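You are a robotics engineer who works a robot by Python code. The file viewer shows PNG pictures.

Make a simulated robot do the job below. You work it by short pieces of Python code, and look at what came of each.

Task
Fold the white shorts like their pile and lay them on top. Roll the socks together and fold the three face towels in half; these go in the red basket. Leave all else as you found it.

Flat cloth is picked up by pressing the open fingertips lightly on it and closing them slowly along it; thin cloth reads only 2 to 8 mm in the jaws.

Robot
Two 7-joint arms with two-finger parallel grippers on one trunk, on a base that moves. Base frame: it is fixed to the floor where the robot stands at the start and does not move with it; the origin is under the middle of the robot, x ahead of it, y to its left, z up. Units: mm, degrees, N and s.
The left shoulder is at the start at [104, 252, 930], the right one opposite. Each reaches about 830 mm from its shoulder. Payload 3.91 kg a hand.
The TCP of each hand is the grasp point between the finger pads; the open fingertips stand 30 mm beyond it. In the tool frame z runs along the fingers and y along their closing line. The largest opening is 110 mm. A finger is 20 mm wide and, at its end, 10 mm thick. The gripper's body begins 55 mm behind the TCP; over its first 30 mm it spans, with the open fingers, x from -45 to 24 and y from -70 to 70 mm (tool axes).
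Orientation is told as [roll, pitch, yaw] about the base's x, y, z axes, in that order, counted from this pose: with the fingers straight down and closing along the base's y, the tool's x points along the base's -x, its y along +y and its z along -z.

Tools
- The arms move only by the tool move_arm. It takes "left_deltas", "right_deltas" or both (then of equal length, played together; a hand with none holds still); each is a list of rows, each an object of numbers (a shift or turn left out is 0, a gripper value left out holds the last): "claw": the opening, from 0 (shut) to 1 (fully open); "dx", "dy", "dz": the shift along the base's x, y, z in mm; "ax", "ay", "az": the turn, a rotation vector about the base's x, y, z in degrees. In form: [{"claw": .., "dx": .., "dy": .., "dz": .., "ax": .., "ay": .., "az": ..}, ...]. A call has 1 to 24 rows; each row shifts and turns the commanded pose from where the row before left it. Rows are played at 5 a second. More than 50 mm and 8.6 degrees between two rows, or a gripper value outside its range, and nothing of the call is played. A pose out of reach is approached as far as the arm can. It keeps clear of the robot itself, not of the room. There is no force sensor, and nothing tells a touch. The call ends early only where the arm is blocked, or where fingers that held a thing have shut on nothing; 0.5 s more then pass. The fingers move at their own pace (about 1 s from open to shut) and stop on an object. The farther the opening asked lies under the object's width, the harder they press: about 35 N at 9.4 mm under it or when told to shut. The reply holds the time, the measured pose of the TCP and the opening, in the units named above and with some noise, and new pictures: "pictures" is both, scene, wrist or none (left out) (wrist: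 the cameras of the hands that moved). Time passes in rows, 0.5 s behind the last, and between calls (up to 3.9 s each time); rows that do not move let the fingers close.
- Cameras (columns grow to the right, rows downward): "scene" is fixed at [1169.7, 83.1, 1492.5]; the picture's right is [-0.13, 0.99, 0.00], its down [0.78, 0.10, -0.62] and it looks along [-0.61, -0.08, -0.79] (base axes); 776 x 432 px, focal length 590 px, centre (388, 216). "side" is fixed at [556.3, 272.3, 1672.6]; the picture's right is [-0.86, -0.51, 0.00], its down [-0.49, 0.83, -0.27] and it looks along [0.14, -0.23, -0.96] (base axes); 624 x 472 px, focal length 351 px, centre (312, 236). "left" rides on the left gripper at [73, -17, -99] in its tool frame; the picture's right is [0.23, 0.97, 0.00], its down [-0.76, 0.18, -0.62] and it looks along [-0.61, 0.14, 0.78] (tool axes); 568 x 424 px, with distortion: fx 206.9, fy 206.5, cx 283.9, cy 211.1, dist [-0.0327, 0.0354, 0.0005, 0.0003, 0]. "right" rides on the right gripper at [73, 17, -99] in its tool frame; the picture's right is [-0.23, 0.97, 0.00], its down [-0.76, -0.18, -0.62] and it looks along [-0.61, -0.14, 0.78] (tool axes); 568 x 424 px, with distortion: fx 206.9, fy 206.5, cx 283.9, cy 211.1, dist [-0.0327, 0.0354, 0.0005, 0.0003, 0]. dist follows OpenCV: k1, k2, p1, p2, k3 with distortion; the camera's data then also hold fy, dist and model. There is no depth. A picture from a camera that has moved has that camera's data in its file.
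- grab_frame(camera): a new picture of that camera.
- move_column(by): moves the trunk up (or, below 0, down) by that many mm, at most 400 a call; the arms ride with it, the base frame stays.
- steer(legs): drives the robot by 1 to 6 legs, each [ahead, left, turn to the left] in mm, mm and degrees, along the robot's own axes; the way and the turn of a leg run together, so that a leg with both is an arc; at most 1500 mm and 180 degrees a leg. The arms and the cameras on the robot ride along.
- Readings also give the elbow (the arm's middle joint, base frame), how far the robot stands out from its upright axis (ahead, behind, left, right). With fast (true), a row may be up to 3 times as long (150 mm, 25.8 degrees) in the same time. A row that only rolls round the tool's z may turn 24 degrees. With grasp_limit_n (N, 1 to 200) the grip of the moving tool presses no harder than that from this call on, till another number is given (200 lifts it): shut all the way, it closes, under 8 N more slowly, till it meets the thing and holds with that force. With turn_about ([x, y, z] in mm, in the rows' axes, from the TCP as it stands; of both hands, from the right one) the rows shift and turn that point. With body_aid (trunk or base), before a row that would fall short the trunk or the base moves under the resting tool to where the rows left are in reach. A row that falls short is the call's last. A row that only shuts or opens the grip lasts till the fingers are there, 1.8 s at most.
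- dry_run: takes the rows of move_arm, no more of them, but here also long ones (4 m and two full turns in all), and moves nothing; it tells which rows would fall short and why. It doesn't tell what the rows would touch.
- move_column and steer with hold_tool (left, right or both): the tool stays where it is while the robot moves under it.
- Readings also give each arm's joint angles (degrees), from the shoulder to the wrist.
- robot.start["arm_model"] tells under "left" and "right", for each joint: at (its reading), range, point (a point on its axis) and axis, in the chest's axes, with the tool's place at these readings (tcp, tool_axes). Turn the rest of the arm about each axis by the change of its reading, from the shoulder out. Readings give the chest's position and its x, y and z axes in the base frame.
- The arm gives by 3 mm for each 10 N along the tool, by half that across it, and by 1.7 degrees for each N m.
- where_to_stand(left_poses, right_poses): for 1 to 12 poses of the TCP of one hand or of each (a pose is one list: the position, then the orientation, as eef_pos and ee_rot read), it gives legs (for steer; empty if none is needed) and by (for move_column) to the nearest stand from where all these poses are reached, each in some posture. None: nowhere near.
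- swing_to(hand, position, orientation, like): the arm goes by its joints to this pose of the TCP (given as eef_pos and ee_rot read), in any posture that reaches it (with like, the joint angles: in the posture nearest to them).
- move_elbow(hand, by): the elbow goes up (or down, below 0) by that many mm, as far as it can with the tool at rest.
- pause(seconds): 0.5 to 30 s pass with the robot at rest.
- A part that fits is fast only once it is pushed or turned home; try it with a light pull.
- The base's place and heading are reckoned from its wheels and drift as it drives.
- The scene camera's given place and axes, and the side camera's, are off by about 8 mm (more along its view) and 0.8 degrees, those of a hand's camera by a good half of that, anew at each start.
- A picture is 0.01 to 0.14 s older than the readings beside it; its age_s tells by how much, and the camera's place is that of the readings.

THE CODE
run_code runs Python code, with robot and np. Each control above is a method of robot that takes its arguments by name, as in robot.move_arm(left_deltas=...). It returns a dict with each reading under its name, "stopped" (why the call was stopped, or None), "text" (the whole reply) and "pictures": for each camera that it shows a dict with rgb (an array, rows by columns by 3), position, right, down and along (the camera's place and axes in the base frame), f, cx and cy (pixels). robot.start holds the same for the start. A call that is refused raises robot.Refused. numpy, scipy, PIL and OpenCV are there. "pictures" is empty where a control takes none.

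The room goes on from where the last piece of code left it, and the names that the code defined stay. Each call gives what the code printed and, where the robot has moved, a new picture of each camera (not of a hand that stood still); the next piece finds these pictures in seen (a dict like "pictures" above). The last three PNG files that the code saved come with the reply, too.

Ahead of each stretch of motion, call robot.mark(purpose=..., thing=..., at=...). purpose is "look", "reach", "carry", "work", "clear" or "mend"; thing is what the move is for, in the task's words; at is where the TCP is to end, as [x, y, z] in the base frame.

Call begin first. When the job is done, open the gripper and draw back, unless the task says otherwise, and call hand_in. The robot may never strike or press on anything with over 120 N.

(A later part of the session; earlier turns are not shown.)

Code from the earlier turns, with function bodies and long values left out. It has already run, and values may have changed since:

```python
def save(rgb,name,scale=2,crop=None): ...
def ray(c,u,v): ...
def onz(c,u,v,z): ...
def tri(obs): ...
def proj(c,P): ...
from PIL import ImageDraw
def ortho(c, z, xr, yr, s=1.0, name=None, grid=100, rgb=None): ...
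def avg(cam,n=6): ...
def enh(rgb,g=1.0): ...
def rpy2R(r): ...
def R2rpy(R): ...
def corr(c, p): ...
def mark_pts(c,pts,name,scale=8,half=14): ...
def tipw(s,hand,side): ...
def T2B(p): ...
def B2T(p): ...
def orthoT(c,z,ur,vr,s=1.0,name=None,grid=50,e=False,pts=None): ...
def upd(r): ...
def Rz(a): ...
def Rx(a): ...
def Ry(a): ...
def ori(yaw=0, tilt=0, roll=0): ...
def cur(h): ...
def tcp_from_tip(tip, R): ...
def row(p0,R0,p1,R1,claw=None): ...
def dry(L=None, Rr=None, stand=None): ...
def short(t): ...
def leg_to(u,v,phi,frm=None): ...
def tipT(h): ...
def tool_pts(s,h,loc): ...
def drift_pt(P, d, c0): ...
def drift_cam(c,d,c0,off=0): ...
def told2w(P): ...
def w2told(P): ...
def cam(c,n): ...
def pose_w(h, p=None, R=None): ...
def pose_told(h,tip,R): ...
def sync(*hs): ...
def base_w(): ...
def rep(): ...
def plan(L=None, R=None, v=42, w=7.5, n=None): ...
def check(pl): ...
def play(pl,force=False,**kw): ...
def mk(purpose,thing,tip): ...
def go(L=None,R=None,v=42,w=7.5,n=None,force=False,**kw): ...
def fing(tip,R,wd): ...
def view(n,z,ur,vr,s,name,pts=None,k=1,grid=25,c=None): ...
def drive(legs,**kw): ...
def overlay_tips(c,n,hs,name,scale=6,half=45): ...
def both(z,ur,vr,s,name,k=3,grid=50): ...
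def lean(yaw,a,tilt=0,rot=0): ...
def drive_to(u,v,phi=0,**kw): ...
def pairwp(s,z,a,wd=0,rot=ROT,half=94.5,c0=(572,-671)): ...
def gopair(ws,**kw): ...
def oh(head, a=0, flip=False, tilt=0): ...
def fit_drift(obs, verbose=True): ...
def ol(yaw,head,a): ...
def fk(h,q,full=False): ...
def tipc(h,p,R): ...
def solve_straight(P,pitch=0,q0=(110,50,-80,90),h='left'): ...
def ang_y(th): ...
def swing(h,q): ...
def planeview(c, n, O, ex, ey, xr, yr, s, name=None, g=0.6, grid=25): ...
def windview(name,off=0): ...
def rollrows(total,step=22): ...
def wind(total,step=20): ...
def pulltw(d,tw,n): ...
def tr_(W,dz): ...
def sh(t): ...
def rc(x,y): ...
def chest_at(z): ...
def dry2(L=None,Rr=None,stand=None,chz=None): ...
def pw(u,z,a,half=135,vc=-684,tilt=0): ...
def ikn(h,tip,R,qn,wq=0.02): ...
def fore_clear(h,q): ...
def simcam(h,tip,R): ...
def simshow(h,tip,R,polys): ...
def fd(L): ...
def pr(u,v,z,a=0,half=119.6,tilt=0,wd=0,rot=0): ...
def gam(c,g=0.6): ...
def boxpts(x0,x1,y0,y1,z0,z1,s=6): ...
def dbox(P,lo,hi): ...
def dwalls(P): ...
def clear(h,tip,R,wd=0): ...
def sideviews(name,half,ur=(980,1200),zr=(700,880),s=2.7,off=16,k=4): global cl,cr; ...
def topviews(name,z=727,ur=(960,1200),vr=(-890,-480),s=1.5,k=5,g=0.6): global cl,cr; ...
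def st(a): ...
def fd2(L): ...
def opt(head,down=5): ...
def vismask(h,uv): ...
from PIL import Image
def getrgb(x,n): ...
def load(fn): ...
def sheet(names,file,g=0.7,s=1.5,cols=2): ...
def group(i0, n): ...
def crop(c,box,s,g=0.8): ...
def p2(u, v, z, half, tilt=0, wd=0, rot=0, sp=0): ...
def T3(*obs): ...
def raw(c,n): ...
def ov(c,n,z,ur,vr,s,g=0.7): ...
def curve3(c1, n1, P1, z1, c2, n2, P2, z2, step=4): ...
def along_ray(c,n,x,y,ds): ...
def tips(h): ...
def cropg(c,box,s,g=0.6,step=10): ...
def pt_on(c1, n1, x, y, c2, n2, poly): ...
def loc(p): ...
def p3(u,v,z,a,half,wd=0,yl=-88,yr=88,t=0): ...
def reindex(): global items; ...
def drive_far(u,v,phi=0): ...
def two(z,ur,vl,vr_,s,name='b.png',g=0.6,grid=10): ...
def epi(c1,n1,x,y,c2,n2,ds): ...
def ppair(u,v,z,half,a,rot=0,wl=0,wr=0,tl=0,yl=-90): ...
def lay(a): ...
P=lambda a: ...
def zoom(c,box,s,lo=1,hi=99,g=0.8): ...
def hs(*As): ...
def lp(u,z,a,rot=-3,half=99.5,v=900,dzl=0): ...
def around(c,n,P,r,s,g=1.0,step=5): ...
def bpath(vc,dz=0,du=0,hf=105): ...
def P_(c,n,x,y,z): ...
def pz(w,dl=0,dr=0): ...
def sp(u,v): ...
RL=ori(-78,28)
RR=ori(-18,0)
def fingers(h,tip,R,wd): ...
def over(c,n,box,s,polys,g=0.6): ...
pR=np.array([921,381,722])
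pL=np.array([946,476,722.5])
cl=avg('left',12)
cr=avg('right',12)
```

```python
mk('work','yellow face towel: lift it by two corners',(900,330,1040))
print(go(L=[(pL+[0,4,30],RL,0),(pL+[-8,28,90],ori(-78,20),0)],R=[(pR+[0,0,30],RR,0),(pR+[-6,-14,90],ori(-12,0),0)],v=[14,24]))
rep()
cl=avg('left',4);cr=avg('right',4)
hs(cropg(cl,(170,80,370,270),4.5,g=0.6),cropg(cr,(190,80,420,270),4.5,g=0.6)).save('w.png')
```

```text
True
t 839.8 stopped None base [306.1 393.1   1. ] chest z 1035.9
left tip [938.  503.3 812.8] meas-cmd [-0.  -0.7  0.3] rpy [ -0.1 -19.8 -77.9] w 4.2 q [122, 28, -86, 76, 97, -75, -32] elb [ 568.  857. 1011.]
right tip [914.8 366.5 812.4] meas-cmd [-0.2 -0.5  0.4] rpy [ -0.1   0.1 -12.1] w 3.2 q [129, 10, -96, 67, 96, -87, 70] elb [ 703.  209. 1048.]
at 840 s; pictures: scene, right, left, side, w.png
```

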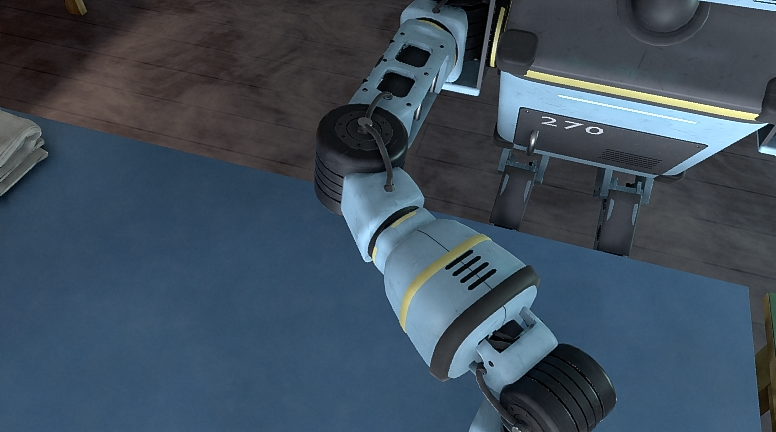

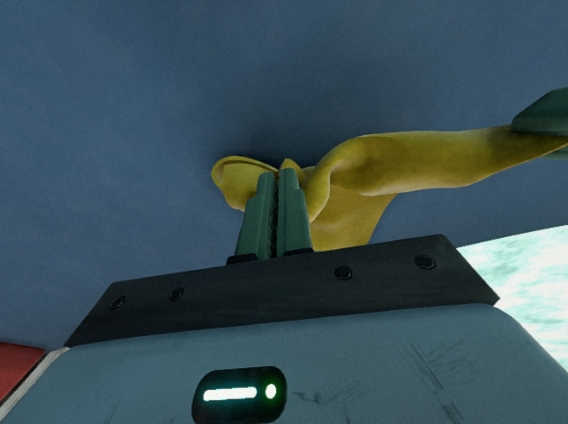

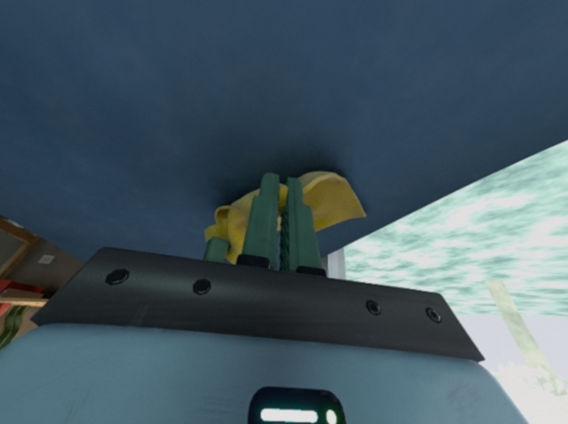

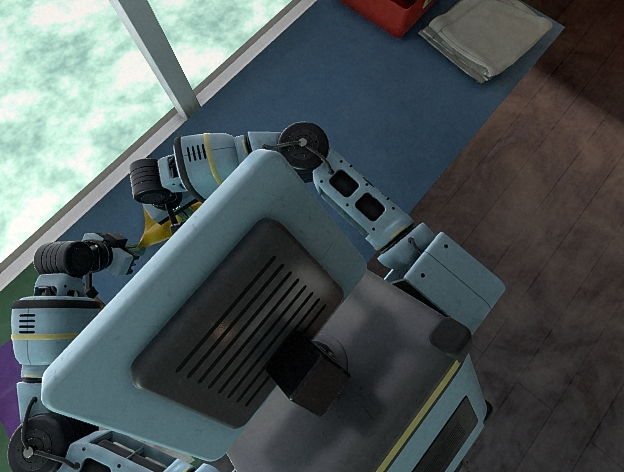

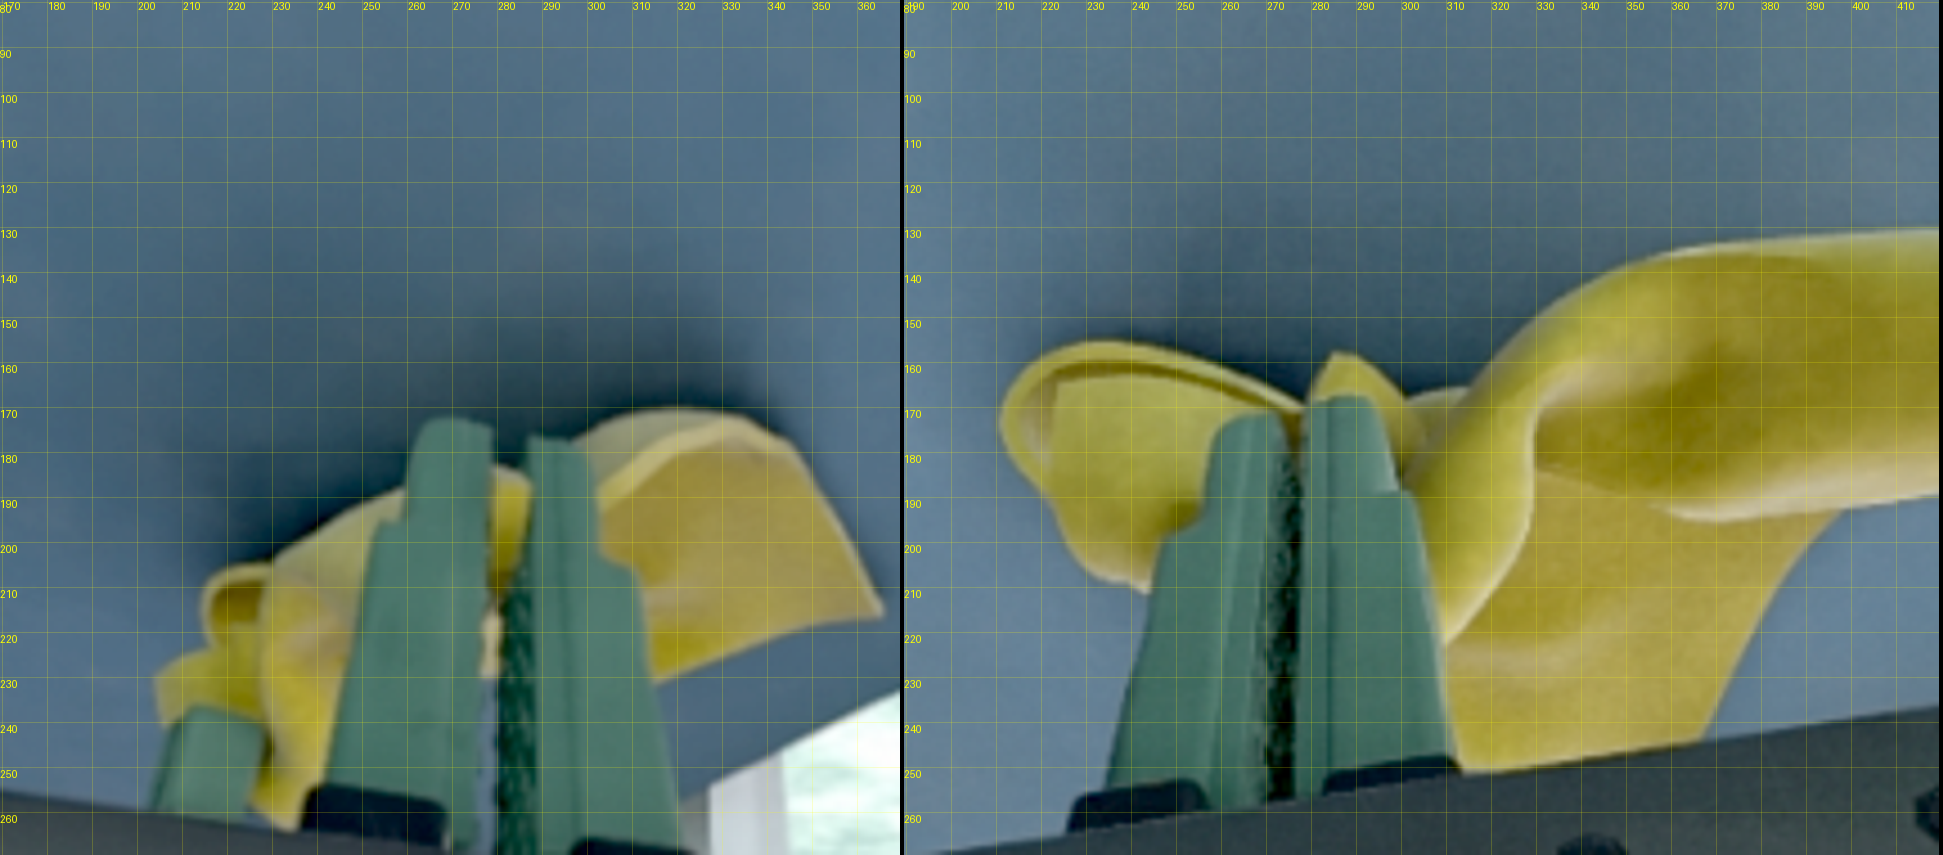

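```python
print(go(L=[((922,505,920),ori(-82,12),0),((885,500,1045),ori(-86,6),0)],R=[((908,350,920),ori(-6,0),0),((880,332,1045),ori(0,0),0)],v=30))
rep()
upd(robot.pause(seconds=0.5))
cl=avg('left',4);cr=avg('right',4)
Image.fromarray(np.hstack([gam(cl,0.7)['rgb'],gam(cr,0.7)['rgb']])).resize((1704,636),Image.LANCZOS).save('w.png')
```

```text
True
t 842.6 stopped None base [306.1 393.2   1. ] chest z 1034.9
left tip [ 884.8  498.1 1045.9] meas-cmd [-0.2 -1.9  0.9] rpy [  0.   -6.2 -85.9] w 4.2 q [146, 19, -83, 68, 108, -106, -32] elb [ 569.  806. 1147.]
right tip [ 879.8  332.9 1044.9] meas-cmd [-0.2  0.9 -0.1] rpy [0.2 0.3 0.1] w 3.2 q [149, 12, -86, 63, 108, -108, 56] elb [ 675.  191. 1163.]
at 847 s; pictures: scene, right, left, side, w.png
```

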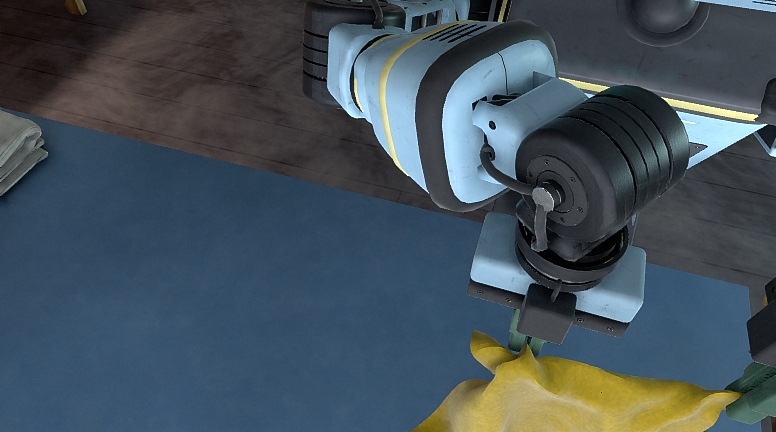

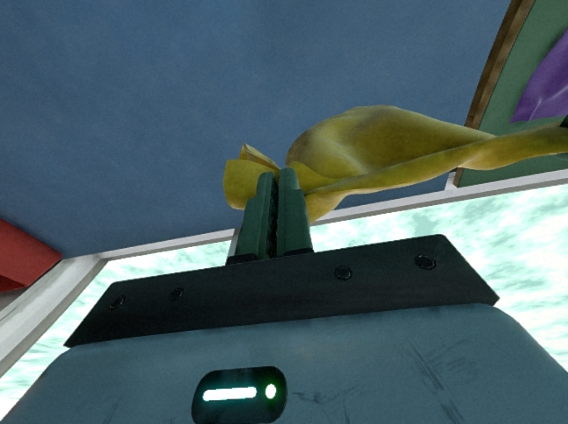

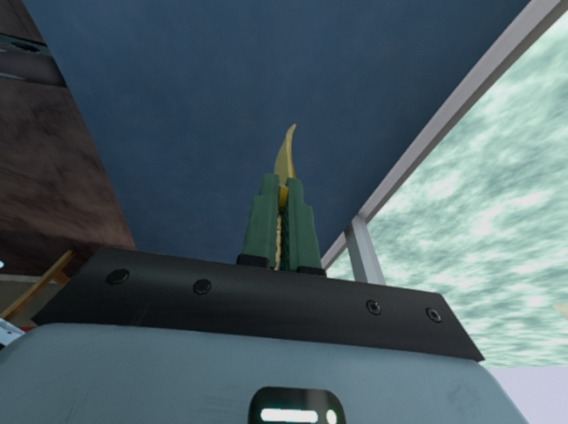

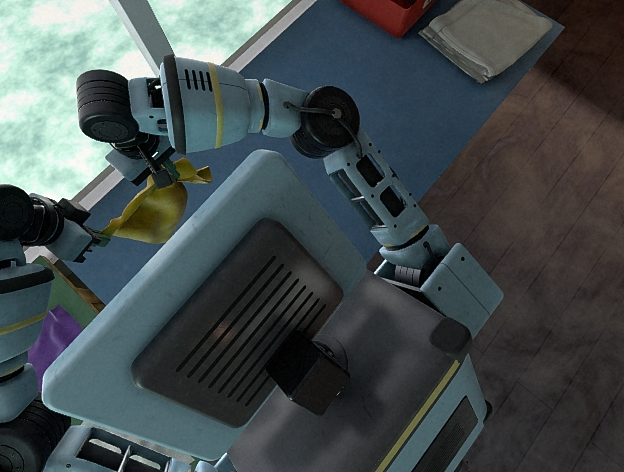

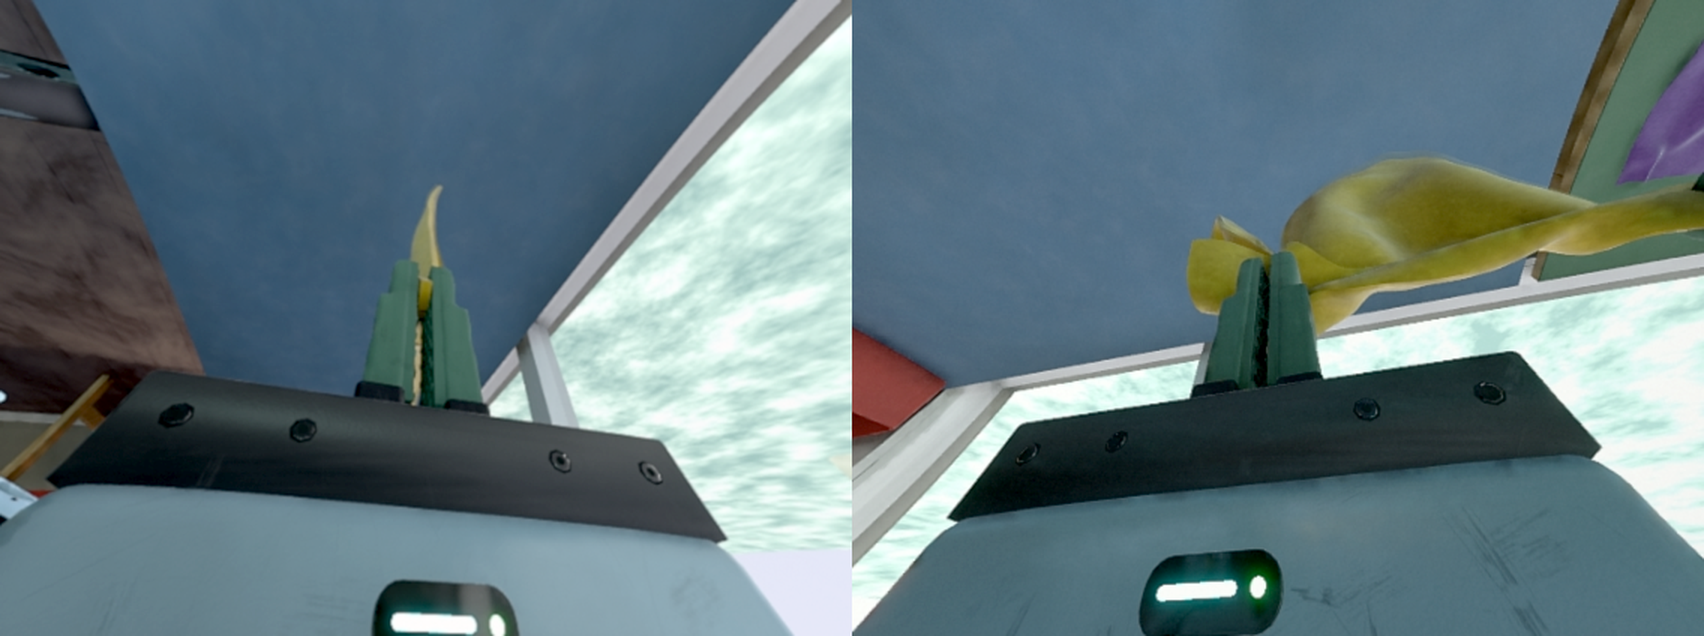

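```python
cs=avg('side',8);cc=avg('scene',8);cr=avg('right',6)
hs(zoom(cs,(85,140,235,260),6),zoom(cc,(400,300,776,432),2.7)).save('a.png')
hs(zoom(cr,(210,90,568,240),5,g=0.7)).save('w.png')
```

```text
at 847 s; pictures: a.png, w.png
```

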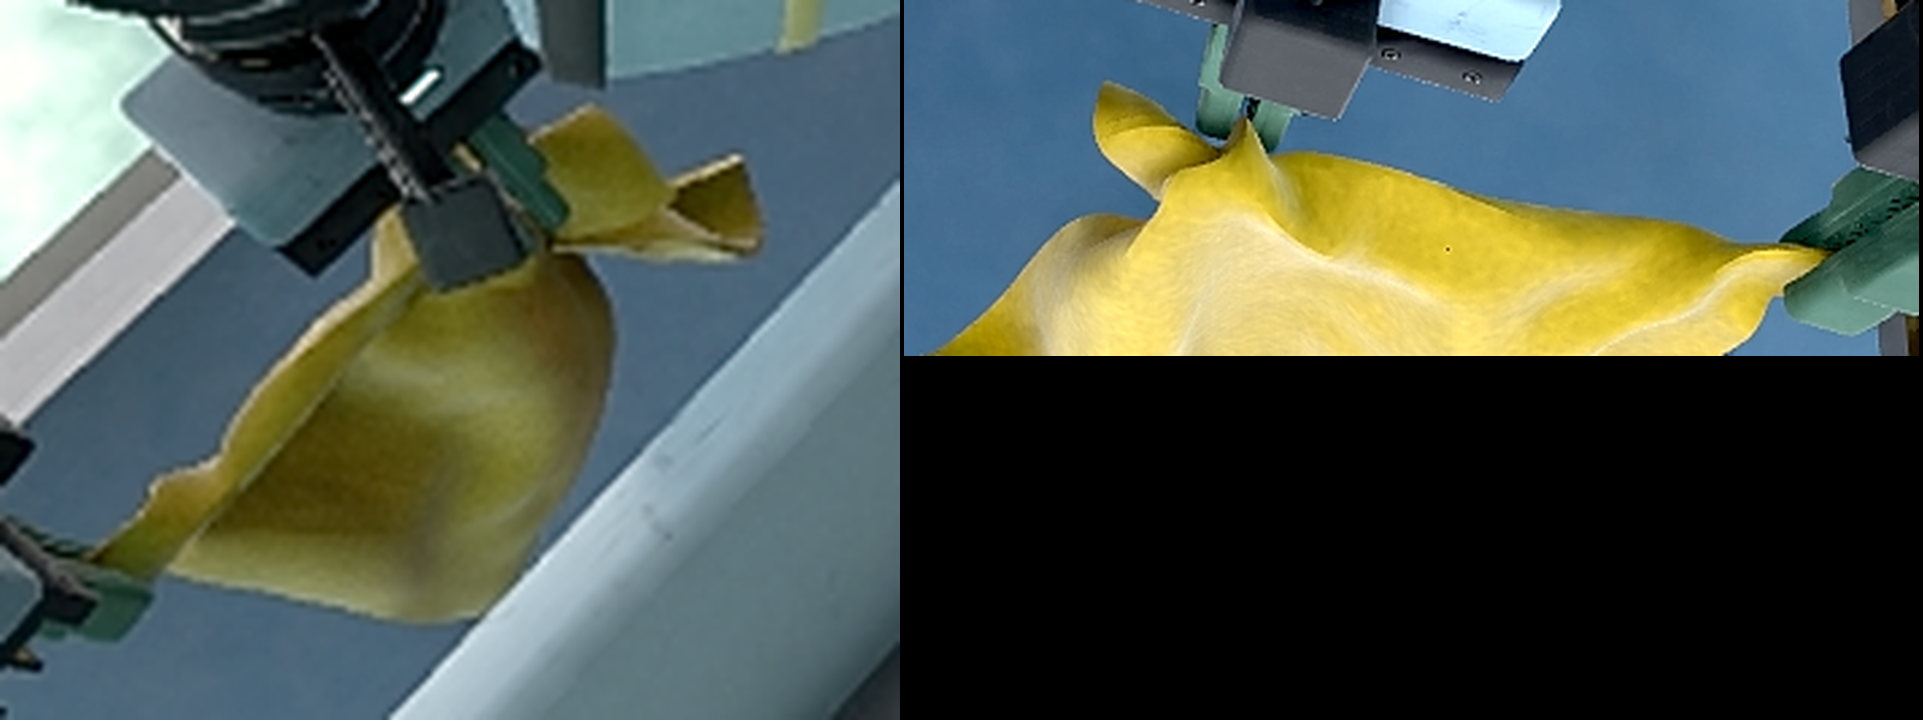

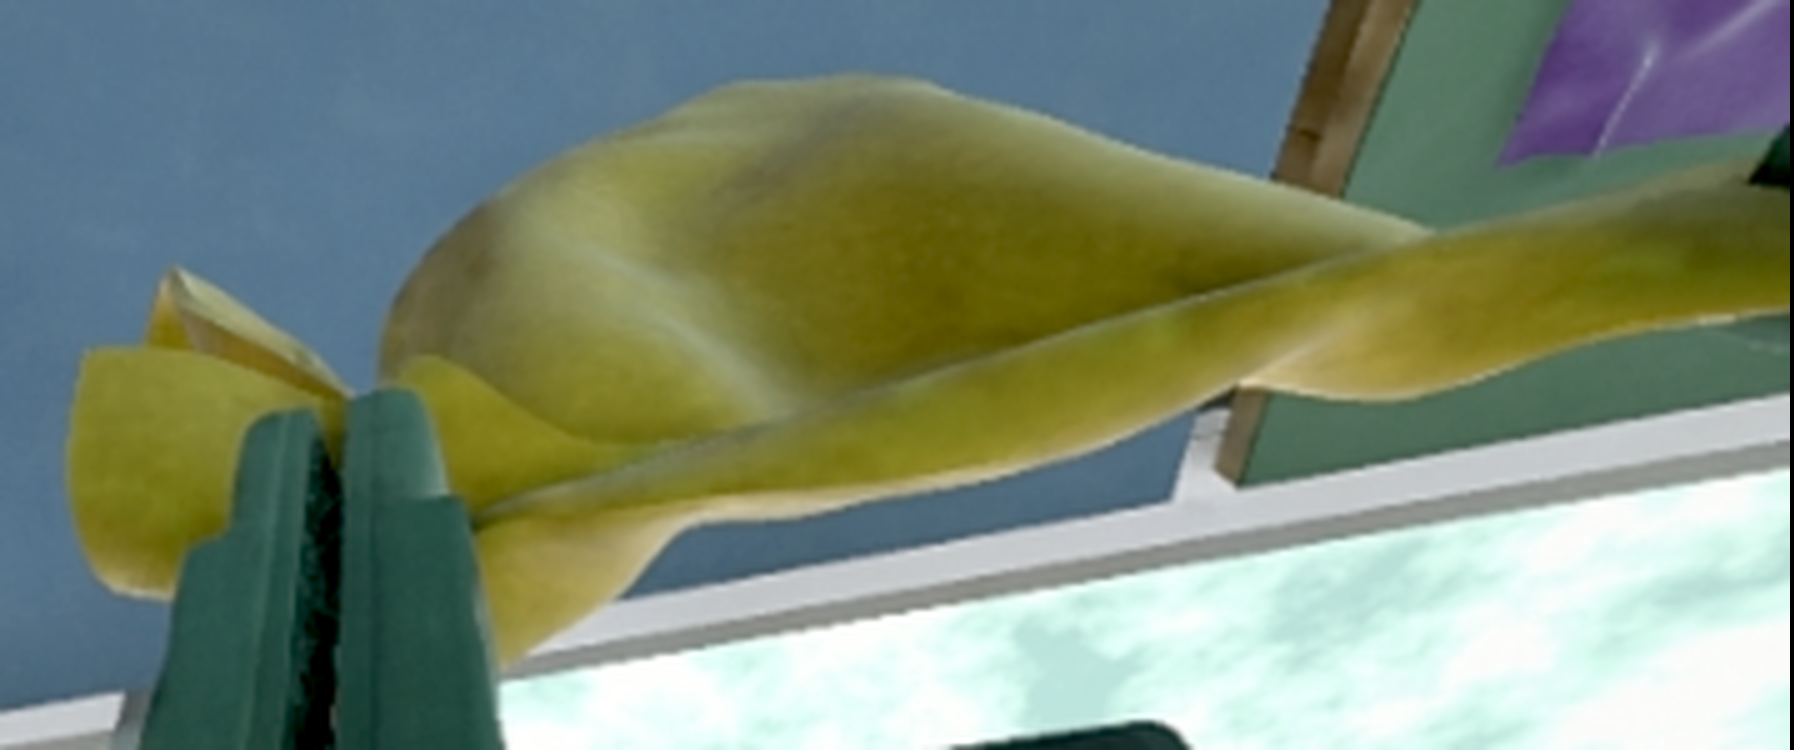

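```python
mk('mend','yellow face towel: let it hang from one corner to take the second anew',(860,300,885))
Lw=[((868,482,1095),ori(-90,0),0),None,None]
Rw=[((868,385,975),ori(20,8),0),((866,372,968),ori(30,14),22),((860,300,885),ori(90,60),34)]
print(go(L=Lw,R=Rw,v=[30,20,34],n=[4,2,1]))
rep()
upd(robot.pause(seconds=1.0))
cl=avg('left',4);cr=avg('right',4);cl=avg('left',4)
G=pose_w('left')[0]
hs(cropg(cl,(200,55,360,235),5.5,g=0.7),cropg(cr,(200,15,370,265),4,g=0.6)).save('w.png')
```

```text
True
t 851.1 stopped None base [306.2 393.2   1. ] chest z 1033.7
left tip [ 868.5  481.9 1095.1] meas-cmd [ 0.5 -0.1  0.1] rpy [  0.1  -0.1 -89.8] w 4.2 q [152, 12, -82, 60, 108, -114, -36] elb [ 571.  763. 1178.]
right tip [859.9 300.1 885.2] meas-cmd [-0.1  0.1  0.2] rpy [  0.1 -60.   90. ] w 32.4 q [103, 48, -62, 97, 122, -61, -52] elb [635. -10. 947.]
at 857 s; pictures: scene, right, left, side, w.png
```

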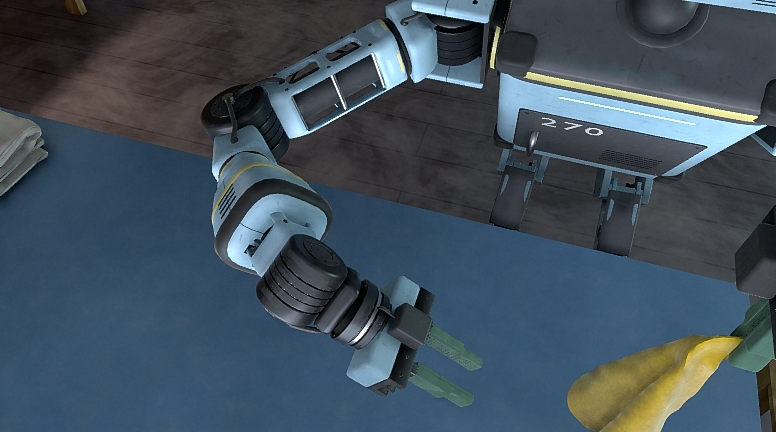

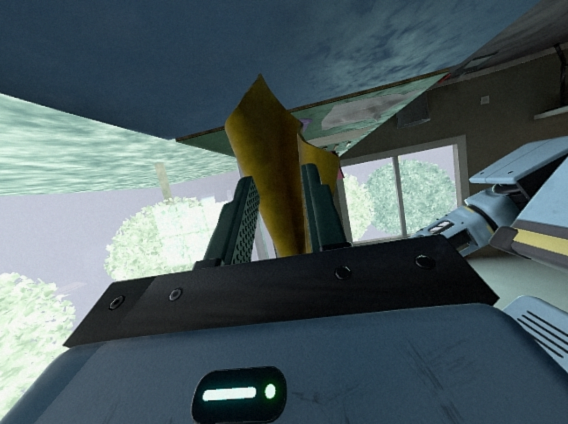

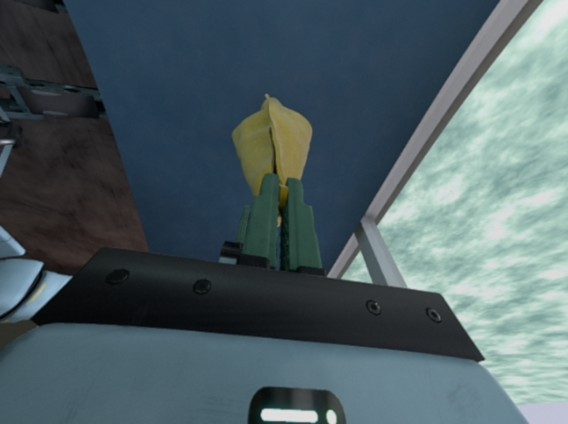

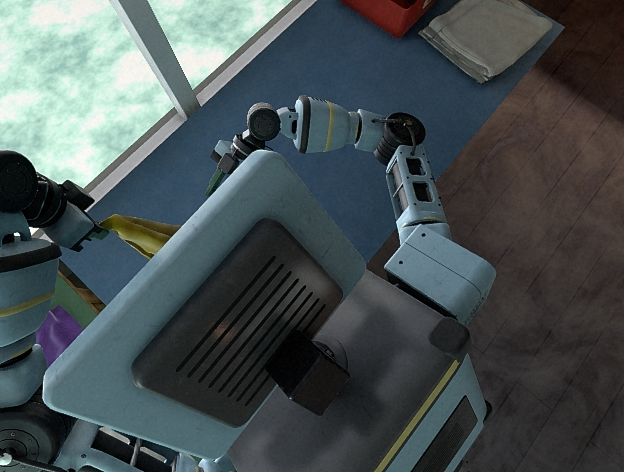

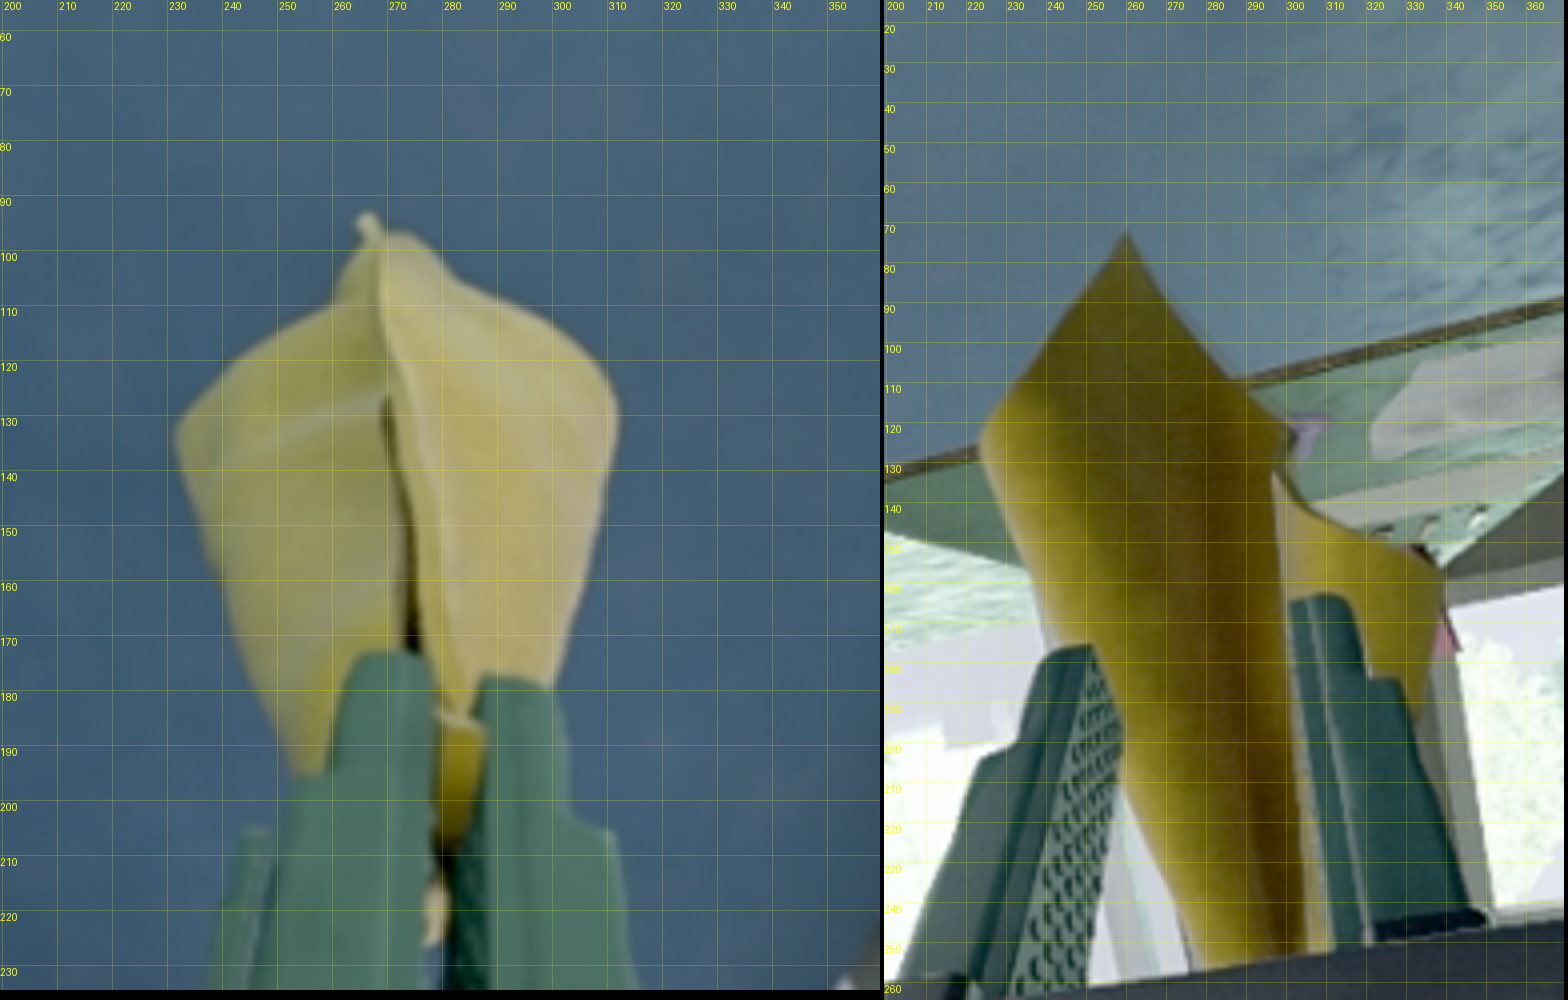

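```python
for p in[(266,94),(270,97)]: print('L',p);epi(cl,'left',*p,cr,'right',[340,370,400,430])
Lw=[((868,482,1095),ori(-15,0),0),((868,482,1095),ori(58,0),0)]
Rw=[((835,325,885),ori(78,60),34),((805,352,885),ori(66,60),34)]
print(check(plan(Lw,Rw,42,7.5,None)))
print(go(L=Lw,R=Rw))
rep()
upd(robot.pause(seconds=1.0))
cl=avg('left',4);cr=avg('right',6);cl=avg('left',6)
G=pose_w('left')[0]
hs(cropg(cl,(200,55,360,235),5.5,g=0.7),cropg(cr,(200,45,370,265),4.5,g=0.6)).save('w.png')
```

```text
L (266, 94)
   340 [841. 500. 883.] dG 215 [306. 170.]
   370 [840. 495. 853.] dG 244 [303. 151.]
   400 [838. 490. 824.] dG 273 [300. 132.]
   430 [837. 485. 794.] dG 302 [297. 111.]
L (270, 97)
   340 [847. 498. 883.] dG 214 [302. 171.]
   370 [846. 493. 854.] dG 243 [299. 152.]
   400 [846. 487. 824.] dG 272 [296. 133.]
   430 [845. 482. 795.] dG 301 [292. 112.]
(20, 'every row is in reach')
True
t 861.4 stopped None base [306.2 393.2   1. ] chest z 1034.4
left tip [ 868.7  481.7 1095.2] meas-cmd [ 0.7 -0.3  0.2] rpy [ 0.2  0.  58.2] w 4.2 q [160, 11, -99, 60, 121, -106, 108] elb [ 551.  757. 1212.]
right tip [804.8 351.8 885.8] meas-cmd [-0.2 -0.2  0.8] rpy [ -0.1 -60.   66.1] w 32.4 q [107, 54, -73, 128, 74, -39, 10] elb [622. -34. 966.]
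at 864 s; pictures: scene, right, left, side, w.png
```

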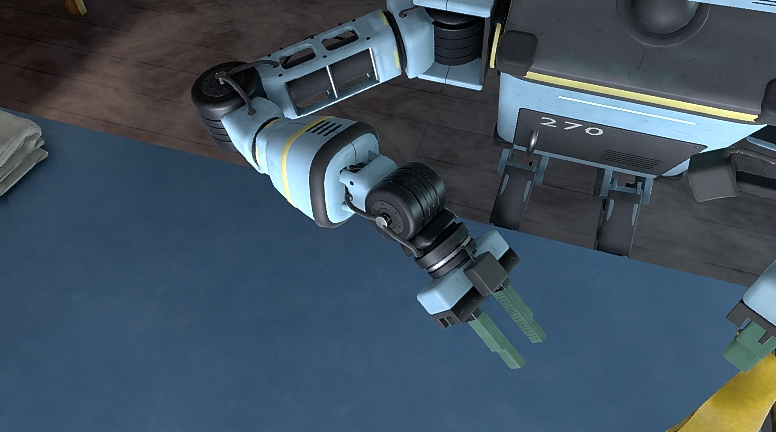

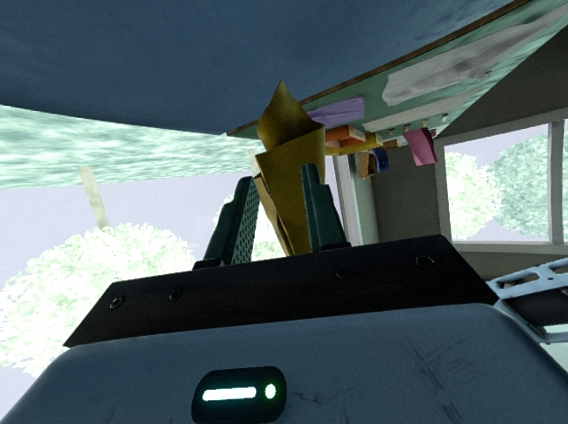

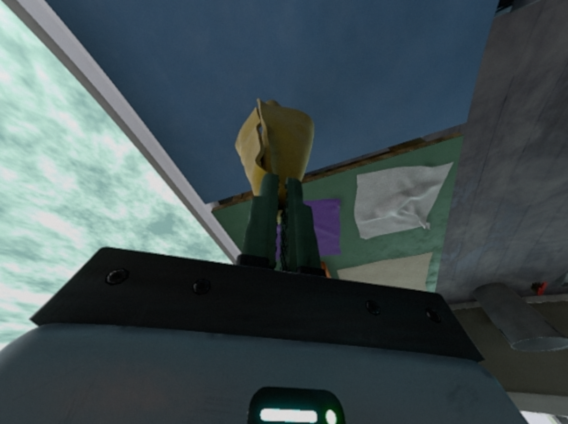

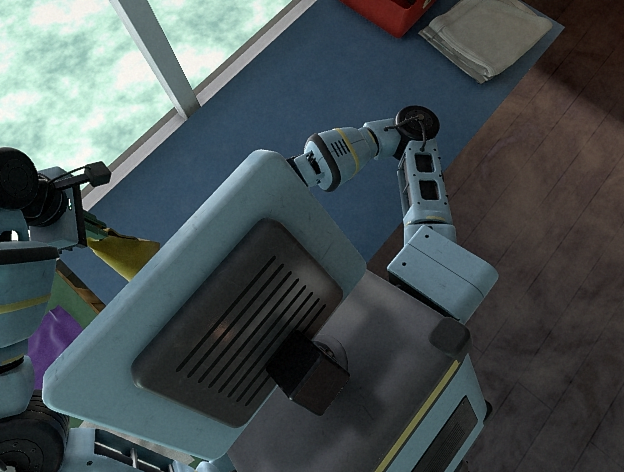

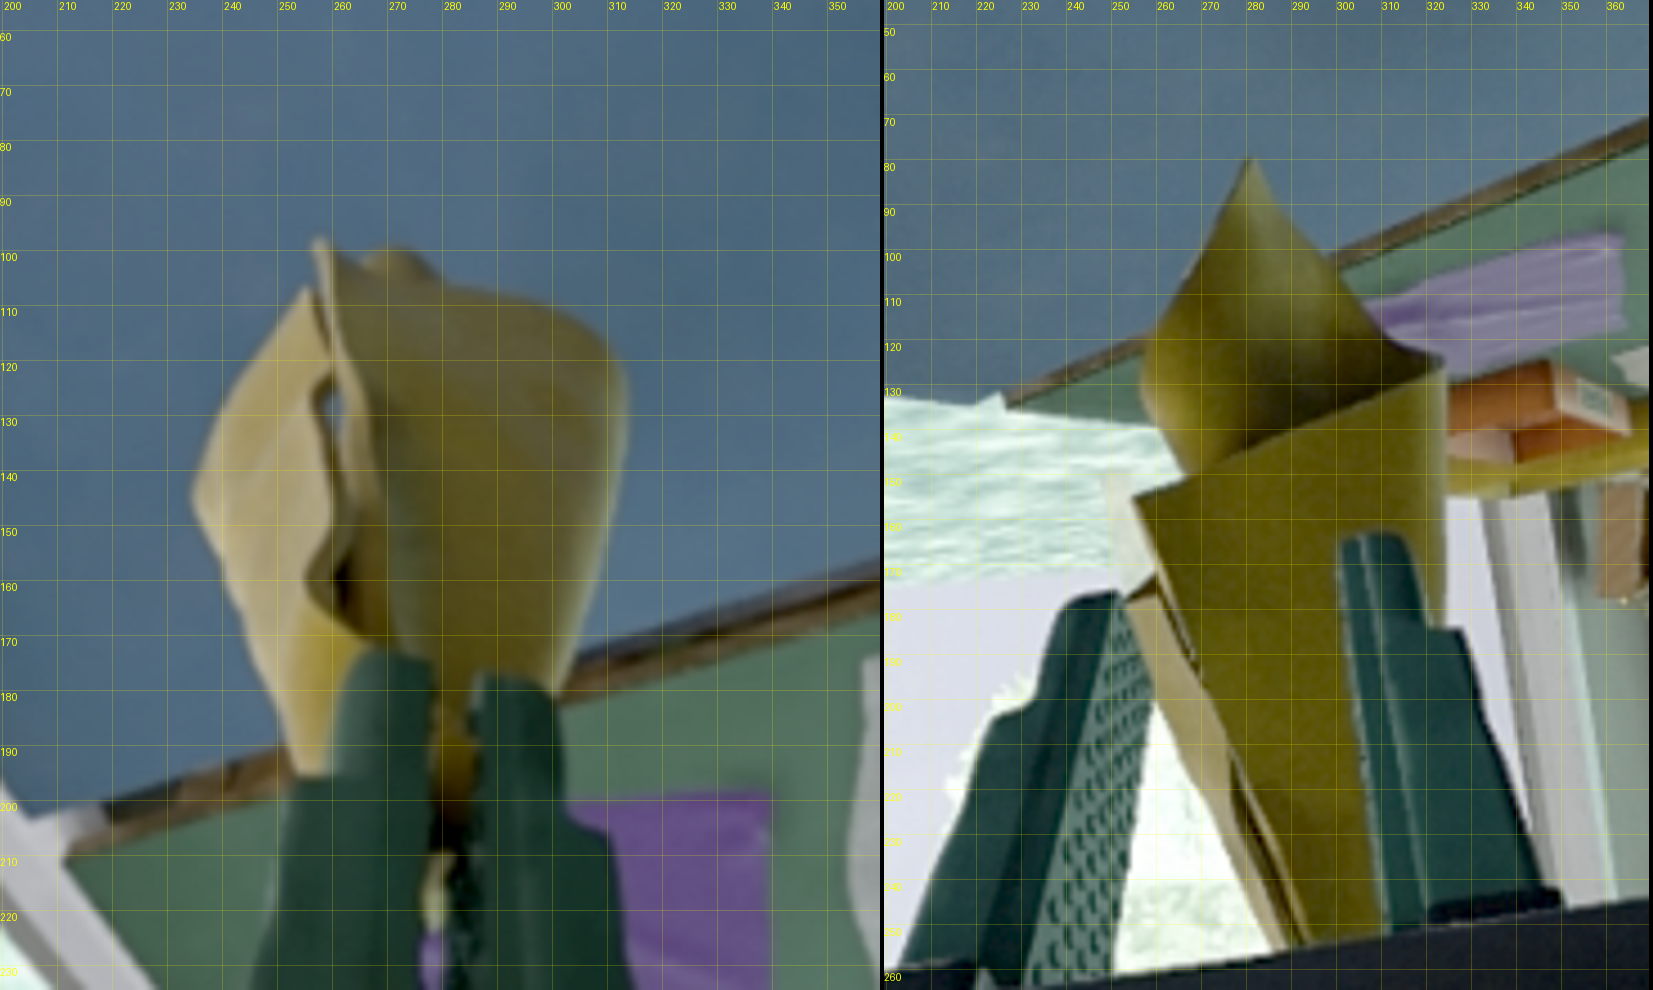

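```python
CA,r=T3((cl,'left',257.5,97.5),(cr,'right',255,155));print('A',CA,r,np.linalg.norm(CA-G))
CB,r=T3((cl,'left',255,106.5),(cr,'right',253,178));print('B',CB,r,np.linalg.norm(CB-G))
low=[(255,155),(267,150),(285,142),(305,133),(323,125.5)]
for p in[(262,101),(270,104.5),(280,106.5),(290,107.5),(300,110),(308,115),(313,122)]: print('low',p,pt_on(cl,'left',*p,cr,'right',low))
up=[(255,155),(261,172),(269,192),(278,215),(294,255)]
for p in[(258.5,106),(260,115),(263,124),(267,135),(271,150)]: print('hem',p,pt_on(cl,'left',*p,cr,'right',up))
print('tip',T3((cl,'left',271,99),(cr,'right',281,79.5)))
lb=[(253,178),(260,172)]
for p in[(250,113),(245,120)]: print('Blow',p,pt_on(cl,'left',*p,cr,'right',lb))
```

```text
A [900.8 457.2 851.5] [1.7 1.7] 246.99759147421986
B [908.4 460.2 880.6] [3.4 3.4] 219.26807848390465
low (262, 101) (array([898., 463., 850.]), np.float64(0.1))
low (270, 104.5) (array([888., 473., 847.]), np.float64(0.2))
low (280, 106.5) (array([873., 482., 843.]), np.float64(0.1))
low (290, 107.5) (array([858., 489., 840.]), np.float64(0.1))
low (300, 110) (array([844., 499., 836.]), np.float64(0.1))
low (308, 115) (array([833., 513., 831.]), np.float64(0.1))
low (313, 122) (array([827., 528., 827.]), np.float64(0.1))
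hem (258.5, 106) (array([904., 466., 862.]), np.float64(0.0))
hem (260, 115) (array([900., 472., 901.]), np.float64(0.1))
hem (263, 124) (array([892., 474., 945.]), np.float64(0.1))
hem (267, 135) (array([885., 477., 986.]), np.float64(0.0))
hem (271, 150) (array([ 883.,  487., 1006.]), np.float64(2.7))
tip (array([875.8, 487.3, 760.2]), array([18.8, 18.8]))
Blow (250, 113) (array([917., 468., 879.]), np.float64(0.1))
Blow (245, 120) (array([928., 475., 880.]), np.float64(1.9))
at 864 s; pictures: none, as the robot has not moved
```

```python
print(T3((cl,'left',255,106.5),(cr,'right',260,177)))
for yaw in(108,115,122):
    d=Rz(yaw)@[1,0,0];x=Rz(yaw)@[0,1,0]
    Rg=ori(yaw,74);pre=CA-32*d+4*x+[0,0,2];tg=CA+21*d+4*x+[0,0,-4]
    print(yaw,check(plan(None,[(pre+[-20,-25,10],ori(yaw-12,70),32),(pre,Rg,30),(tg,Rg,30)],32,7.5,None)))
```

```text
(array([904.3, 463.1, 881.3]), array([1.5, 1.5]))
108 (9, 'every row is in reach')
115 (10, 'every row is in reach')
122 (11, 'right hand would fall short: row 9 (row 9: the arm is stretched; short by 4.0 mm and 1.0 degrees; another posture of the arm reaches the last pose; with body_aid the robot looks for a place from which the rows are in reach)')
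at 864 s; pictures: scene, side
```

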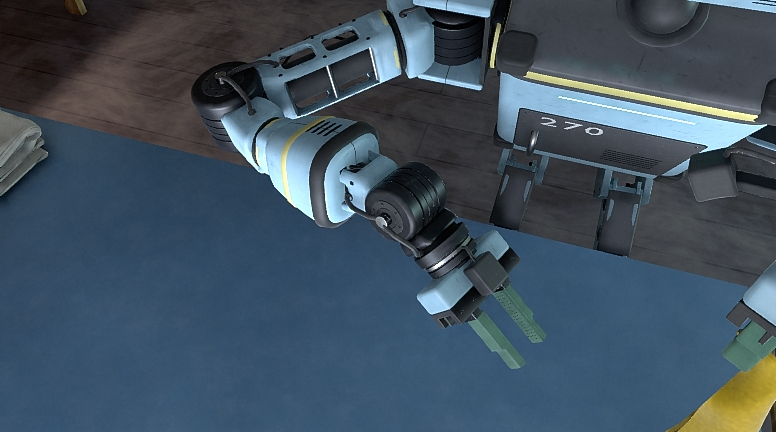

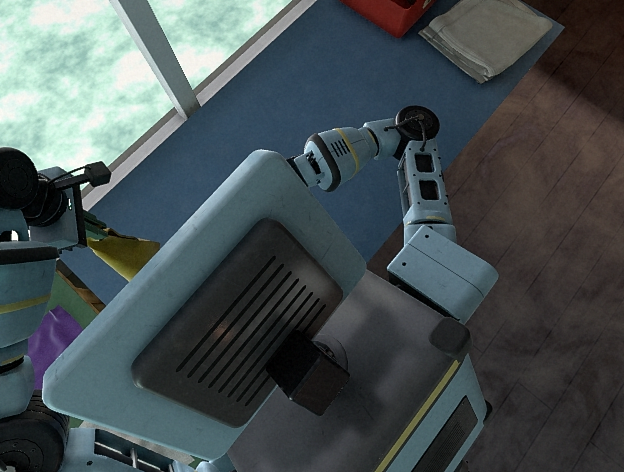

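```python
yaw=113;d=Rz(yaw)@[1,0,0];x=Rz(yaw)@[0,1,0]
Rg=ori(yaw,74);pre=CA-30*d+4*x+[0,0,2];tg=CA+21*d+4*x+[0,0,-4]
mk('reach','yellow face towel',tg)
print(go(R=[(pre+[-22,-28,10],ori(yaw-14,70),32),(pre,Rg,30)],v=32))
rep()
cr2=avg('right',6);cl=avg('left',4)
pts=[[CA+[0,0,-3],CA+[0,0,3]]]
hs(over(cr2,'right',(200,70,360,265),4.5,pts+fingers('right',tg,Rg,30),g=0.5),cropg(cl,(190,45,350,235),4.6,g=0.7)).save('w.png')
```

```text
True
t 866.2 stopped None base [306.2 393.2   1. ] chest z 1034.2
left tip [ 868.7  481.6 1095.4] meas-cmd [ 0.7 -0.4  0.4] rpy [ 0.1  0.  58.1] w 4.2 q [160, 11, -99, 60, 121, -106, 107] elb [ 551.  757. 1212.]
right tip [908.7 427.5 853.5] meas-cmd [-0.2 -0.5  0. ] rpy [ -0.5 -74.2 113.5] w 29.6 q [105, 12, -61, 46, 133, -85, -85] elb [690. 188. 924.]
at 867 s; pictures: scene, right, side, w.png
```

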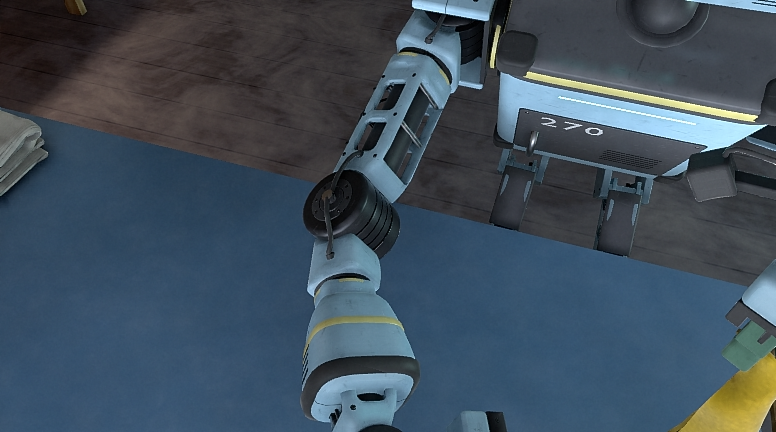

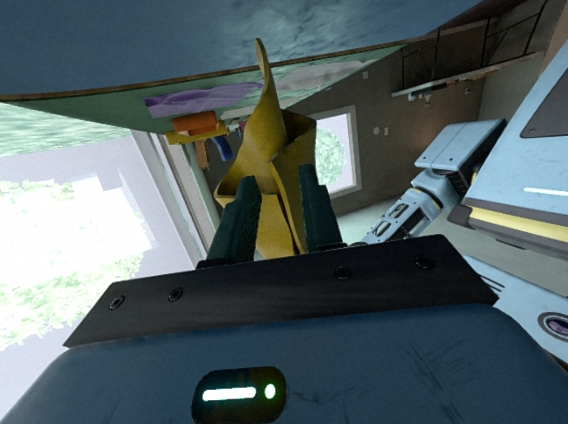

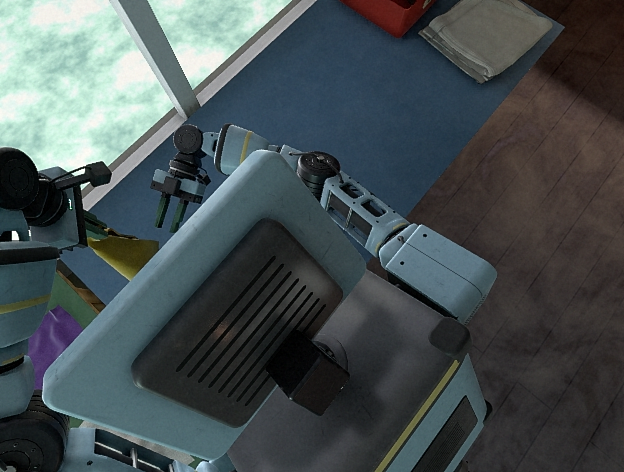

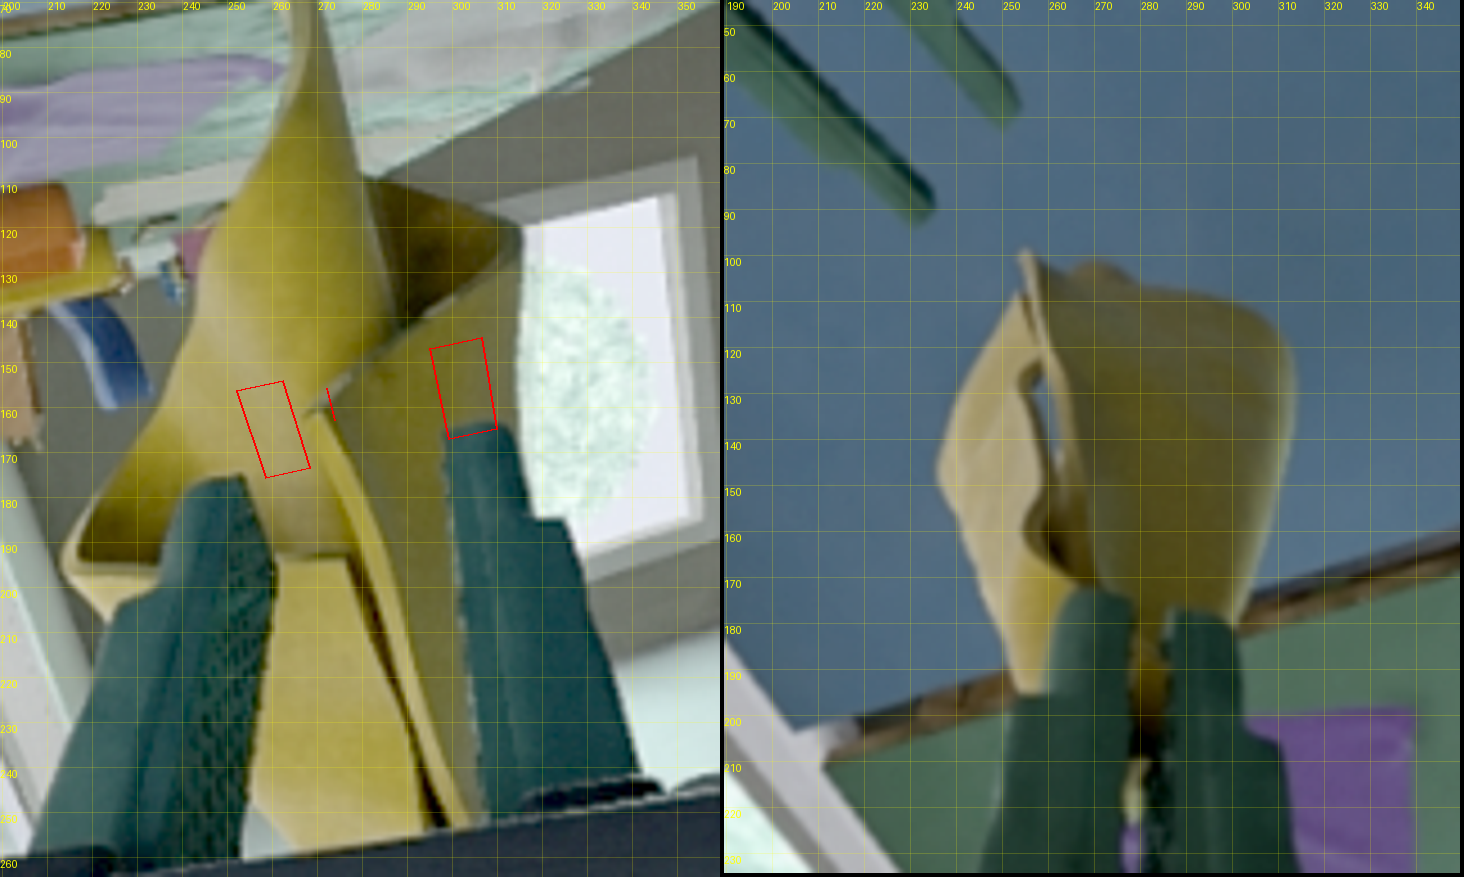

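```python
tg=CA+20*d+2*x+[0,0,-3]
print(go(R=[(tg,Rg,30),(tg,None,0),(tg,None,0)],v=[16,10,10],n=[4,3,1]))
rep()
cr2=avg('right',4);cl=avg('left',4)
hs(cropg(cr2,(200,70,360,265),4.5,g=0.5),cropg(cl,(190,45,350,235),4.6,g=0.7)).save('w.png')
```

```text
True
t 874.2 stopped None base [306.2 393.2   1. ] chest z 1035.7
left tip [ 868.5  481.1 1094.7] meas-cmd [ 0.5 -0.9 -0.3] rpy [ 0.1  0.  58.1] w 4.2 q [160, 11, -99, 60, 121, -106, 108] elb [ 550.  759. 1213.]
right tip [891.5 474.9 848.2] meas-cmd [ 0.4  0.1 -0.3] rpy [ -0.2 -74.1 113. ] w 3.6 q [103, 10, -63, 50, 132, -78, -83] elb [686. 204. 918.]
at 874 s; pictures: scene, right, side, w.png
```

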